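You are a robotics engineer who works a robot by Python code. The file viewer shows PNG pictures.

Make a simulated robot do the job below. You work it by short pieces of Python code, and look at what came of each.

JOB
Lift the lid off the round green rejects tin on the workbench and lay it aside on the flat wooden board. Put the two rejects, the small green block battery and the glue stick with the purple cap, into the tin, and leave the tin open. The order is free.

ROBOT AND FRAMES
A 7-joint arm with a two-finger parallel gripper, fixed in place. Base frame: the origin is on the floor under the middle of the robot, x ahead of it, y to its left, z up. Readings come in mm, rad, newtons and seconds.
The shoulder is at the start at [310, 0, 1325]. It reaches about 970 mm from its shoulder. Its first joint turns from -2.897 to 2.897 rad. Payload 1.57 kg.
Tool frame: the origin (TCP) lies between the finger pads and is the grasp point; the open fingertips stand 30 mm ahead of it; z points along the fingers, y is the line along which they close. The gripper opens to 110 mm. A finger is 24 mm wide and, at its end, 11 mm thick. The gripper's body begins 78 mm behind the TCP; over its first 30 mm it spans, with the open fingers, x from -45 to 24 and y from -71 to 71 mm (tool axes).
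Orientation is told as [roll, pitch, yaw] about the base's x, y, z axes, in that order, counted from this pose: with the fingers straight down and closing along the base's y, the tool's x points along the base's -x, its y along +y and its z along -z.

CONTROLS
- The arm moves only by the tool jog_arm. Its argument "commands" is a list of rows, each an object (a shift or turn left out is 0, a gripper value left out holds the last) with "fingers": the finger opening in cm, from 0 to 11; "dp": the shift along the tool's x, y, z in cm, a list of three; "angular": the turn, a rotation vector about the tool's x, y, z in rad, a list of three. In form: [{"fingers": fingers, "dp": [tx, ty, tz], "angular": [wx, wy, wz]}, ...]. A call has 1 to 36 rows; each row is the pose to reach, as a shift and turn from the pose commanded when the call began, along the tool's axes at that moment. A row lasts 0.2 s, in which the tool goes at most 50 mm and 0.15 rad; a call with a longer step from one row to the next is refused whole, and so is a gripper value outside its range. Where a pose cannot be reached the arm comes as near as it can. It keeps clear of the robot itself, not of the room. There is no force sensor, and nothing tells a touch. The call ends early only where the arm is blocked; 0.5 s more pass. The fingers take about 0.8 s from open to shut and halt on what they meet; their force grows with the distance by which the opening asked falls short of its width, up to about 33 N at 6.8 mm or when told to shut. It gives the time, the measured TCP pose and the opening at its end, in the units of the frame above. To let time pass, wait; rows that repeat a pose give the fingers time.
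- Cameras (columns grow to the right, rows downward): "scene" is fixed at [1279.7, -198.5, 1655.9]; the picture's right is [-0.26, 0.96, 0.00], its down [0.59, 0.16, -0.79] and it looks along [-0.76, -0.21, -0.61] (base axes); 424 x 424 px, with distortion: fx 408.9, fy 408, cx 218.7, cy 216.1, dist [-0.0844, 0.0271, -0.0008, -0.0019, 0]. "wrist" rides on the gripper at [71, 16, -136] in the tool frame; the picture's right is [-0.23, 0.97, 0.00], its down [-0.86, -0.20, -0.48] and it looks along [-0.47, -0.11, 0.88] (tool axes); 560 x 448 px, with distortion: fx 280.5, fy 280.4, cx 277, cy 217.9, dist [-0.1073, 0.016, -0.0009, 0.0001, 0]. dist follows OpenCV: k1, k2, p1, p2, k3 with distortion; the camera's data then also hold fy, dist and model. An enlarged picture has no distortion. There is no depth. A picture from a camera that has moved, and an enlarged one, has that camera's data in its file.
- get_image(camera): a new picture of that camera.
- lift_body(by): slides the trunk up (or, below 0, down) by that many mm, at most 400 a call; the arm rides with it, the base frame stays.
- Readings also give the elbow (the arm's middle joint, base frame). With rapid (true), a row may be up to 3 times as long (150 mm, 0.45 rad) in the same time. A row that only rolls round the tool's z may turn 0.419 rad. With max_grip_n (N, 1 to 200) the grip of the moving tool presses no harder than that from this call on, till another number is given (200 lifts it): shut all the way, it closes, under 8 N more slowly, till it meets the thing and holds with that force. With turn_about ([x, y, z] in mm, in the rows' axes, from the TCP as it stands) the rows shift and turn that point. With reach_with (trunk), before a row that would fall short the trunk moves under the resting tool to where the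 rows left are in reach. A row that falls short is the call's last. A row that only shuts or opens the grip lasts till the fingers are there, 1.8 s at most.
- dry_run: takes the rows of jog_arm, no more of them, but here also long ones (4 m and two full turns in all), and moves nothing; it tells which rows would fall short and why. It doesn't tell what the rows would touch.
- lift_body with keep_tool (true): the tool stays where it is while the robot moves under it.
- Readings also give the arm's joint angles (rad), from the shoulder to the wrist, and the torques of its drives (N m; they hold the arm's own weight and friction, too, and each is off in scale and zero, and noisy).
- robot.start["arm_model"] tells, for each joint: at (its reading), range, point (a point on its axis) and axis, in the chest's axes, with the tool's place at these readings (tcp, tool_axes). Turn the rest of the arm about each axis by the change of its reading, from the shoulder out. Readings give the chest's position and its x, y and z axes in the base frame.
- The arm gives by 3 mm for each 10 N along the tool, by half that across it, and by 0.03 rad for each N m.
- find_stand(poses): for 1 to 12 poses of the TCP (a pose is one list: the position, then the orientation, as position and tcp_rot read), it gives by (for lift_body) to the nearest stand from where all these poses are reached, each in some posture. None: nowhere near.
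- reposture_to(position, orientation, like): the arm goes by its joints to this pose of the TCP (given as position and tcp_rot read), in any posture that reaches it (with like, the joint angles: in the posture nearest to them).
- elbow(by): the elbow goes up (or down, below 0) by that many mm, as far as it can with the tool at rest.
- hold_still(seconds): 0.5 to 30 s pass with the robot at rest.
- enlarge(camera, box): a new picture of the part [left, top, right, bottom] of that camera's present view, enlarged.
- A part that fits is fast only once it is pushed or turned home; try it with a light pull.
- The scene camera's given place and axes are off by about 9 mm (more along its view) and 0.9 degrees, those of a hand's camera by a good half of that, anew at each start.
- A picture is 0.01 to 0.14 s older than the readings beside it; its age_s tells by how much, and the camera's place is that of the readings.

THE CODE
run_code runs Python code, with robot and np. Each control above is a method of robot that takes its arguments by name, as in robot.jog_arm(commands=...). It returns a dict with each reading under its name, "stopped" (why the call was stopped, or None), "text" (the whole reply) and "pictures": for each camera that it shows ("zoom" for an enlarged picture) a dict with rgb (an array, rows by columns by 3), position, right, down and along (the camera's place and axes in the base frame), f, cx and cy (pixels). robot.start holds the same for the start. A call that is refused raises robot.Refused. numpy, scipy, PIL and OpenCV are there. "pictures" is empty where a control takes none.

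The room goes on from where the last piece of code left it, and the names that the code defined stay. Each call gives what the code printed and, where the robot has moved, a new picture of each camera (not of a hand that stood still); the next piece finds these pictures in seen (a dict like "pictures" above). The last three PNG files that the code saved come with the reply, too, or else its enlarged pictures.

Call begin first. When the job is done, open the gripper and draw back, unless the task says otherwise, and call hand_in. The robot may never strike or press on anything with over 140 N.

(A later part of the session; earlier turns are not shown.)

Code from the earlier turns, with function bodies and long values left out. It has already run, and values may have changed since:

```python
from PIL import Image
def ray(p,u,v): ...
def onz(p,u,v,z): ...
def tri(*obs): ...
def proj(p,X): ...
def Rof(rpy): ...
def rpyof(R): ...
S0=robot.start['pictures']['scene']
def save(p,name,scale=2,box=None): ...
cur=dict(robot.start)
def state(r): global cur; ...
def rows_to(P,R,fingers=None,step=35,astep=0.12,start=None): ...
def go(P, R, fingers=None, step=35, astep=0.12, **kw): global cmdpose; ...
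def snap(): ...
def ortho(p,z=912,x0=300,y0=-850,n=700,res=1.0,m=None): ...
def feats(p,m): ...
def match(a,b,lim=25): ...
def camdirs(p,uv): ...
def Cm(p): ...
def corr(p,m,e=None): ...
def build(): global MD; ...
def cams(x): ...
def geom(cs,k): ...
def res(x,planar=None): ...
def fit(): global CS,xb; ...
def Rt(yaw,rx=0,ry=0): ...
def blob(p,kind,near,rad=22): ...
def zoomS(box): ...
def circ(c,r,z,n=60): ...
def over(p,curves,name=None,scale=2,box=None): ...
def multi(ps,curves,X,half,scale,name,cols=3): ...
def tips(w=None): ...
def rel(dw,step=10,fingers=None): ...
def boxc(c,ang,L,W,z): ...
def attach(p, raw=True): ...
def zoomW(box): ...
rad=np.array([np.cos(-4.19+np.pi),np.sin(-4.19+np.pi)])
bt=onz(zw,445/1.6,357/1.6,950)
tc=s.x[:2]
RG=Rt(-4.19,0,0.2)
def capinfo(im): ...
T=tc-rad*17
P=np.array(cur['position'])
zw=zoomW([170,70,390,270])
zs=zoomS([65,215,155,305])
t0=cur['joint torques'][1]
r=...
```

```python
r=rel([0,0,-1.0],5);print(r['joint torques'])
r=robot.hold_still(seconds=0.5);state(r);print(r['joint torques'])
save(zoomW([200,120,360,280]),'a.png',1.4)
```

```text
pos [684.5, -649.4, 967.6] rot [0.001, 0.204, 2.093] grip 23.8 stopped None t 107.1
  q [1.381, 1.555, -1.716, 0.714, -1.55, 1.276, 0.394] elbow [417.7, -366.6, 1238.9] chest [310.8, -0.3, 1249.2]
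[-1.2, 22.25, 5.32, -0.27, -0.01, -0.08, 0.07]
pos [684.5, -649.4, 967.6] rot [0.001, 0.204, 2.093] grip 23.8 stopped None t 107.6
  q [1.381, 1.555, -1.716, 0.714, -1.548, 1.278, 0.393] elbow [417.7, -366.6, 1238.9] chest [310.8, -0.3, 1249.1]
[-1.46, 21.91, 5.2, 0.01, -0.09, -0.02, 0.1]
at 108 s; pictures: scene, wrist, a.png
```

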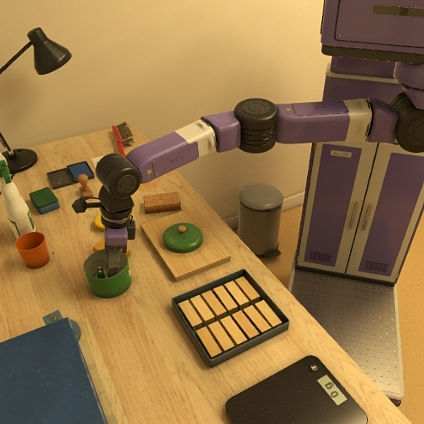

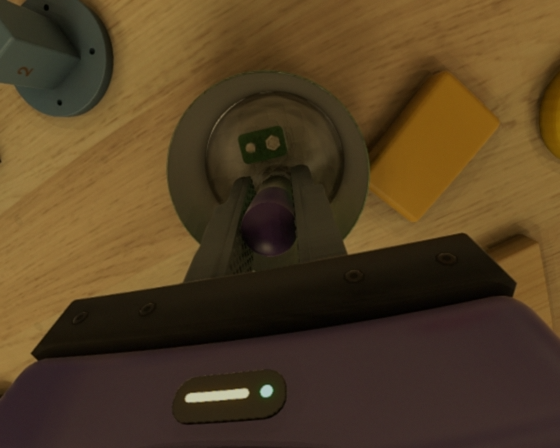

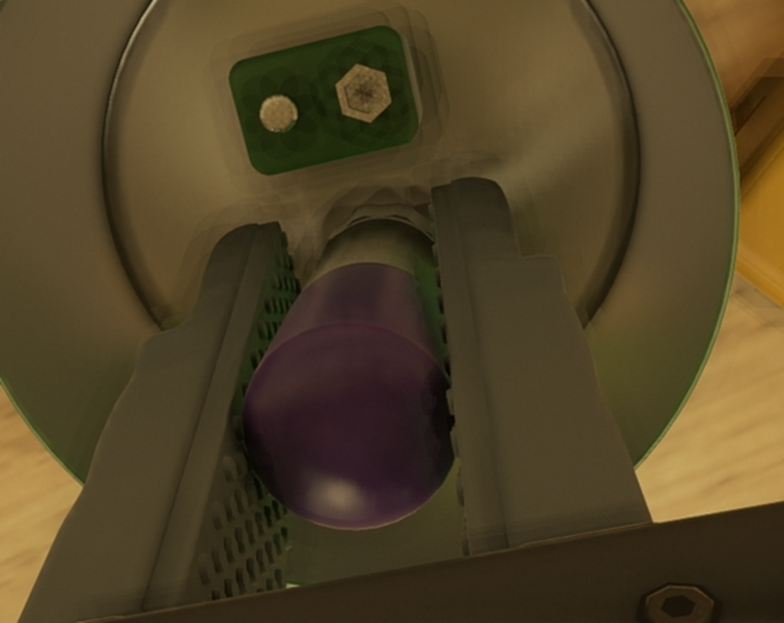

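```python
rel([0,0,0.8],5)
r=robot.jog_arm(commands=[{'fingers':f} for f in (2.2,2.6,3.0,3.4,3.4,3.4,3.4)]);state(r)
save(zoomW([200,120,360,280]),'a.png',1.4)
rel([0,0,70],8)
rel([0,0,50],15)
save(zoomW([170,70,390,270]),'b.png',1.6)
save(zoomS([65,215,155,305]),'c.png',2)
```

```text
pos [684.5, -649.5, 967.6] rot [0.001, 0.203, 2.093] grip 23.8 stopped None t 108.0
  q [1.379, 1.555, -1.716, 0.71, -1.548, 1.278, 0.391] elbow [421.2, -364.2, 1236.9] chest [310.8, -0.3, 1249.1]
pos [683.9, -650.6, 964.9] rot [0.001, 0.202, 2.093] grip 33.5 stopped None t 110.0
  q [1.382, 1.555, -1.717, 0.721, -1.552, 1.274, 0.398] elbow [416.6, -367.8, 1240.8] chest [310.9, -0.4, 1249.0]
pos [684.9, -650.5, 1036.5] rot [0.003, 0.202, 2.093] grip 33.5 stopped None t 112.2
  q [1.386, 1.651, -1.684, 0.724, -1.513, 1.367, 0.391] elbow [413.6, -368.9, 1275.6] chest [310.9, -0.4, 1249.0]
pos [685.7, -650.4, 1084.9] rot [0.001, 0.202, 2.093] grip 33.5 stopped None t 113.4
  q [1.361, 1.712, -1.662, 0.668, -1.485, 1.435, 0.358] elbow [425.2, -360.7, 1301.2] chest [310.9, -0.4, 1249.0]
at 113 s; pictures: scene, wrist, a.png, b.png, c.png
```

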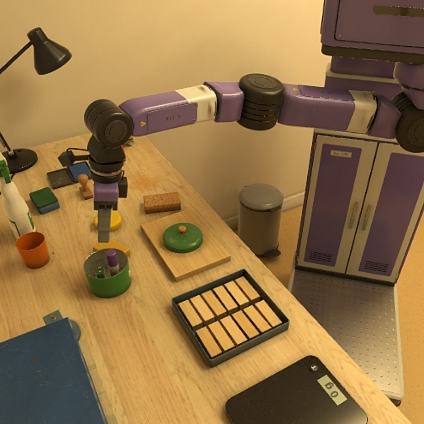

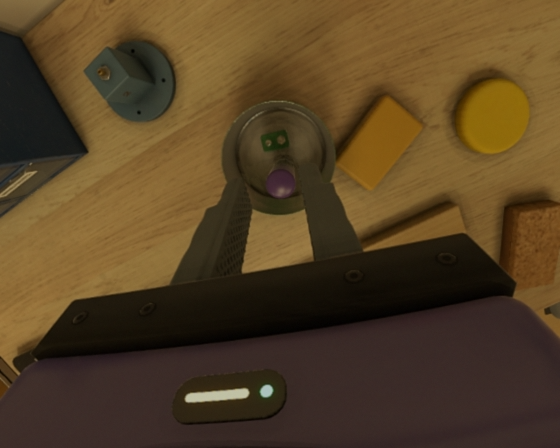

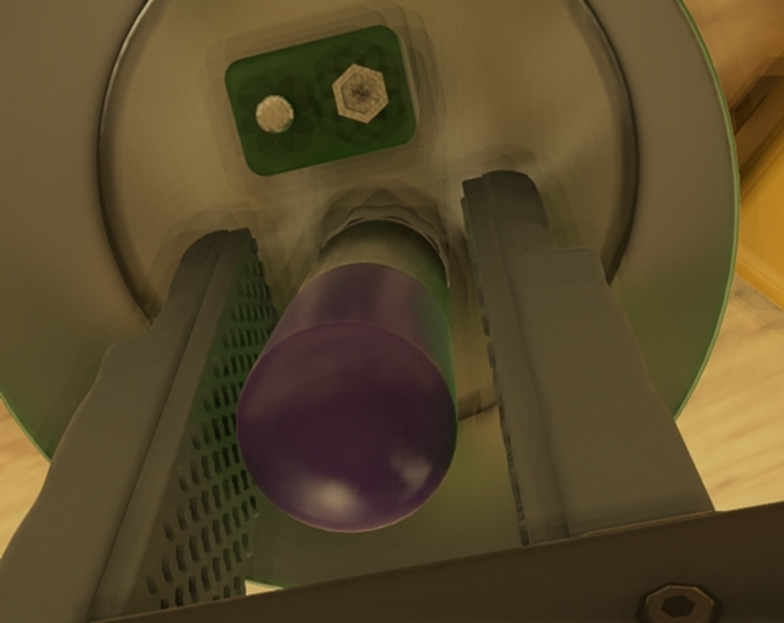

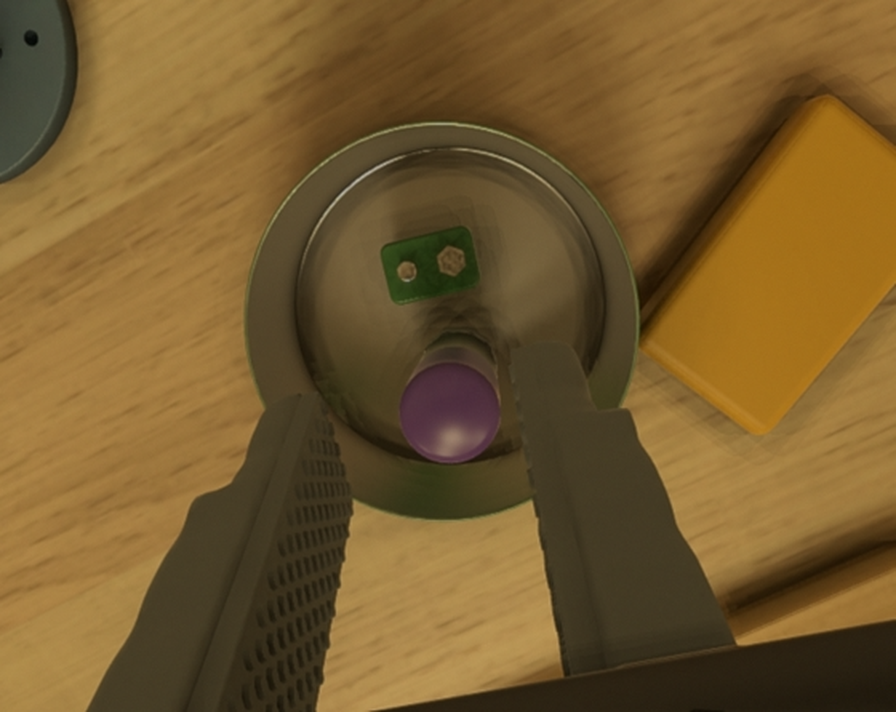

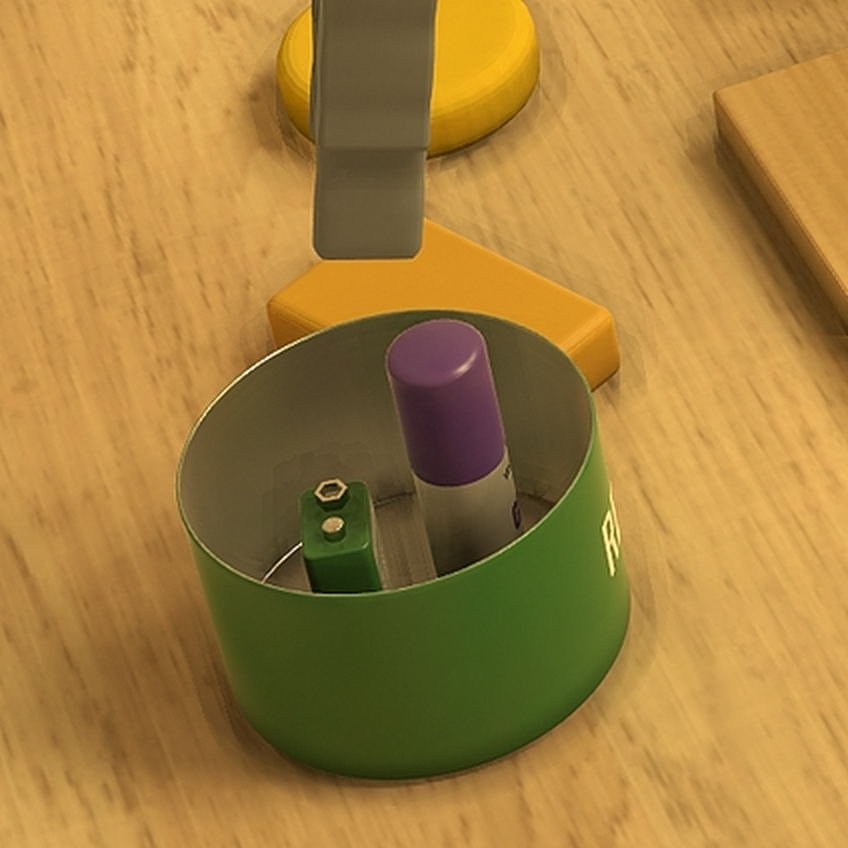

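```python
go([600,-500,1190],RG,fingers=11,step=25)
r=robot.hold_still(seconds=3);state(r)
Sn=robot.get_image(camera='scene')['pictures']['scene']
Image.fromarray(np.hstack([S0['rgb'],Sn['rgb']])).resize((1696,848),Image.LANCZOS).save('a.png')
save(zoomS([60,180,270,390]),'b.png',2)
```

```text
pos [599.4, -498.7, 1191.9] rot [0.004, 0.201, 2.089] grip 109.5 stopped None t 115.8
  q [1.833, 1.908, -1.447, 1.602, -1.384, 1.548, 0.853] elbow [254.1, -354.0, 1384.2] chest [311.7, -1.5, 1249.3]
pos [599.6, -498.7, 1191.7] rot [0.006, 0.202, 2.093] grip 109.5 stopped None t 118.8
  q [1.831, 1.908, -1.449, 1.6, -1.384, 1.548, 0.852] elbow [254.1, -354.0, 1384.2] chest [311.7, -1.5, 1249.3]
at 119 s; pictures: scene, wrist, a.png, b.png
```

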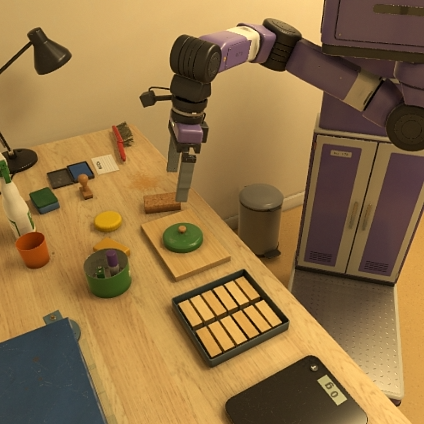

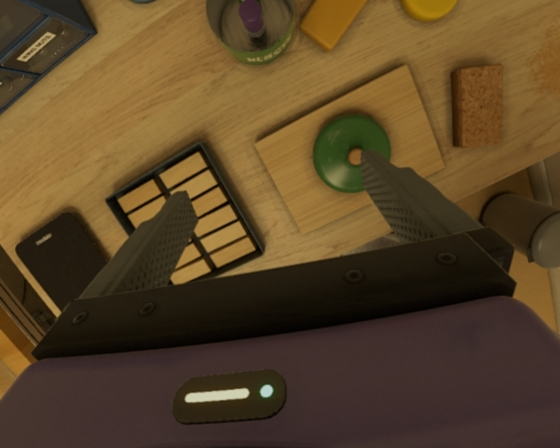

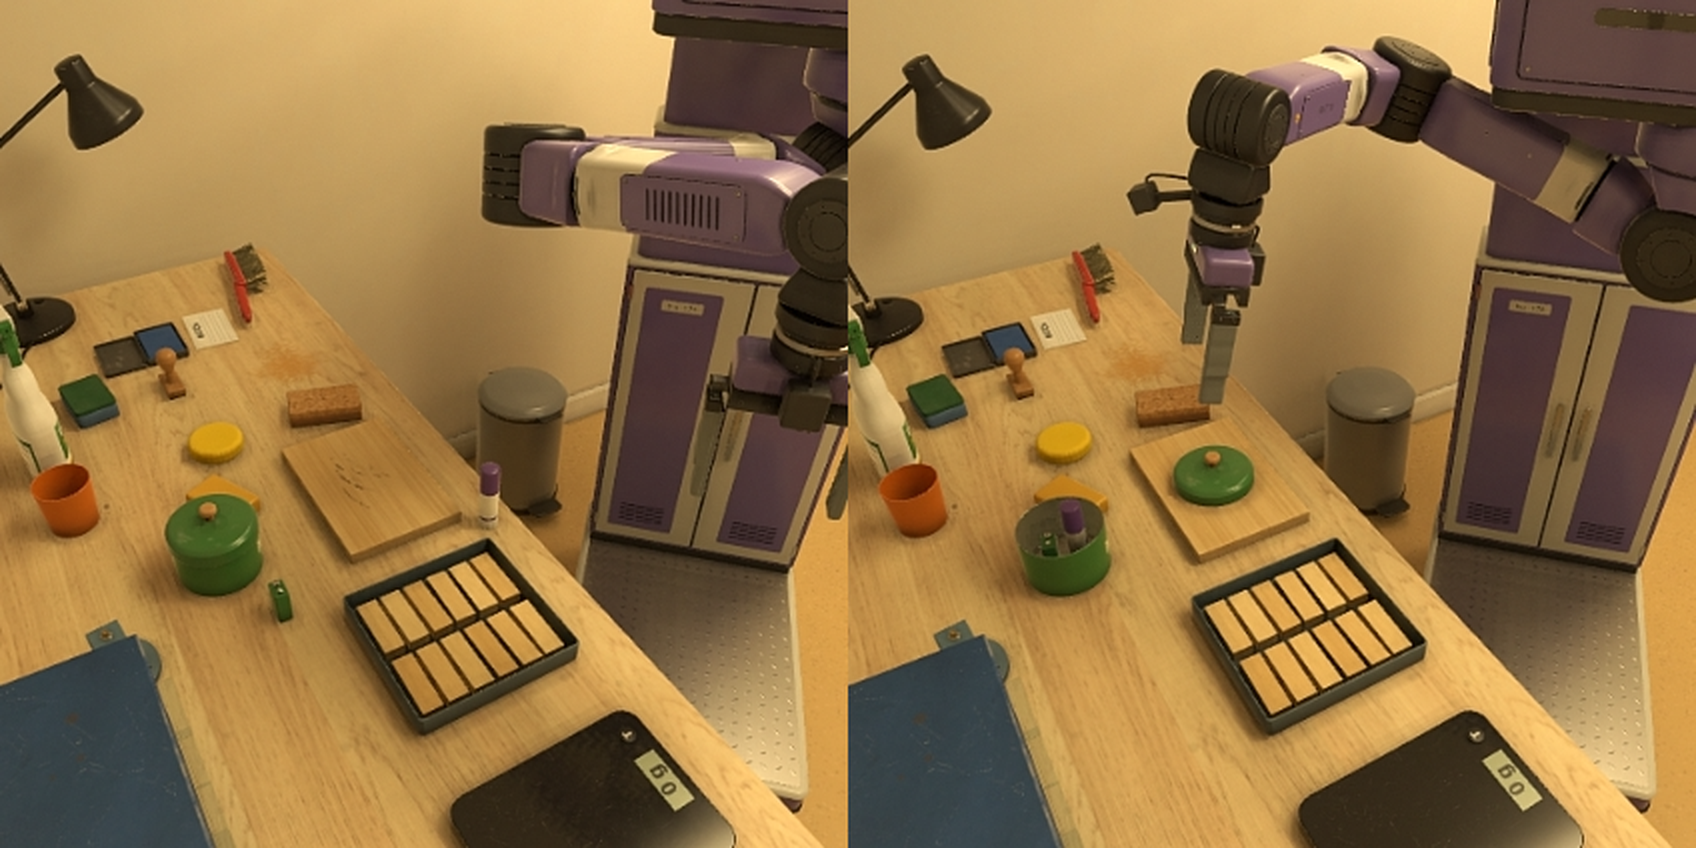

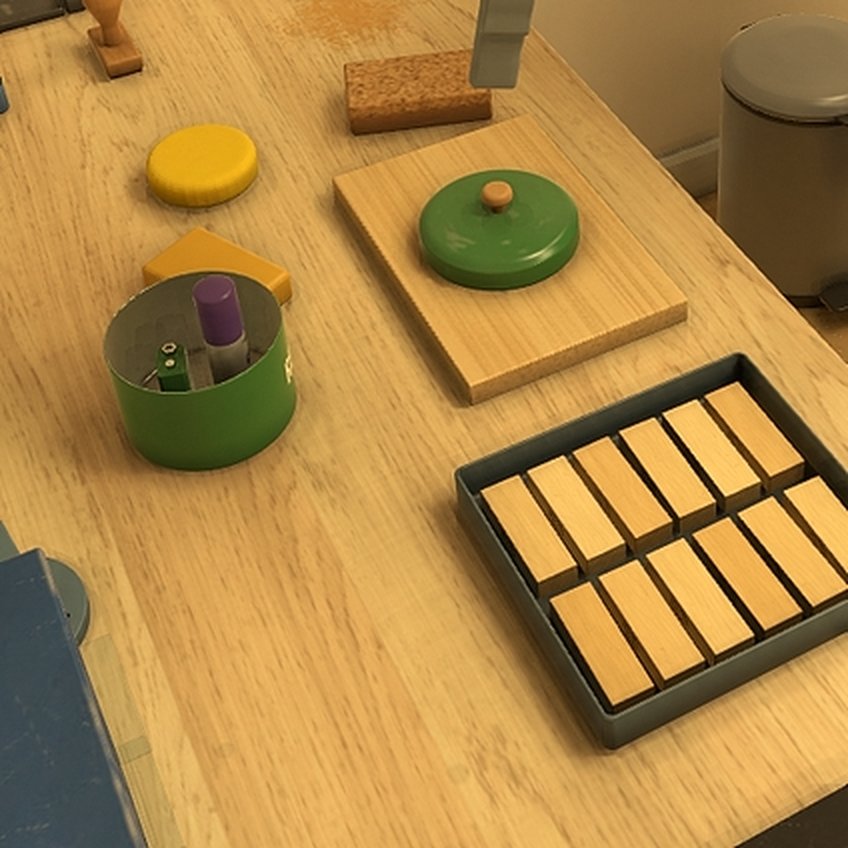

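Request:
hand_in()

```text
Handed in.
```

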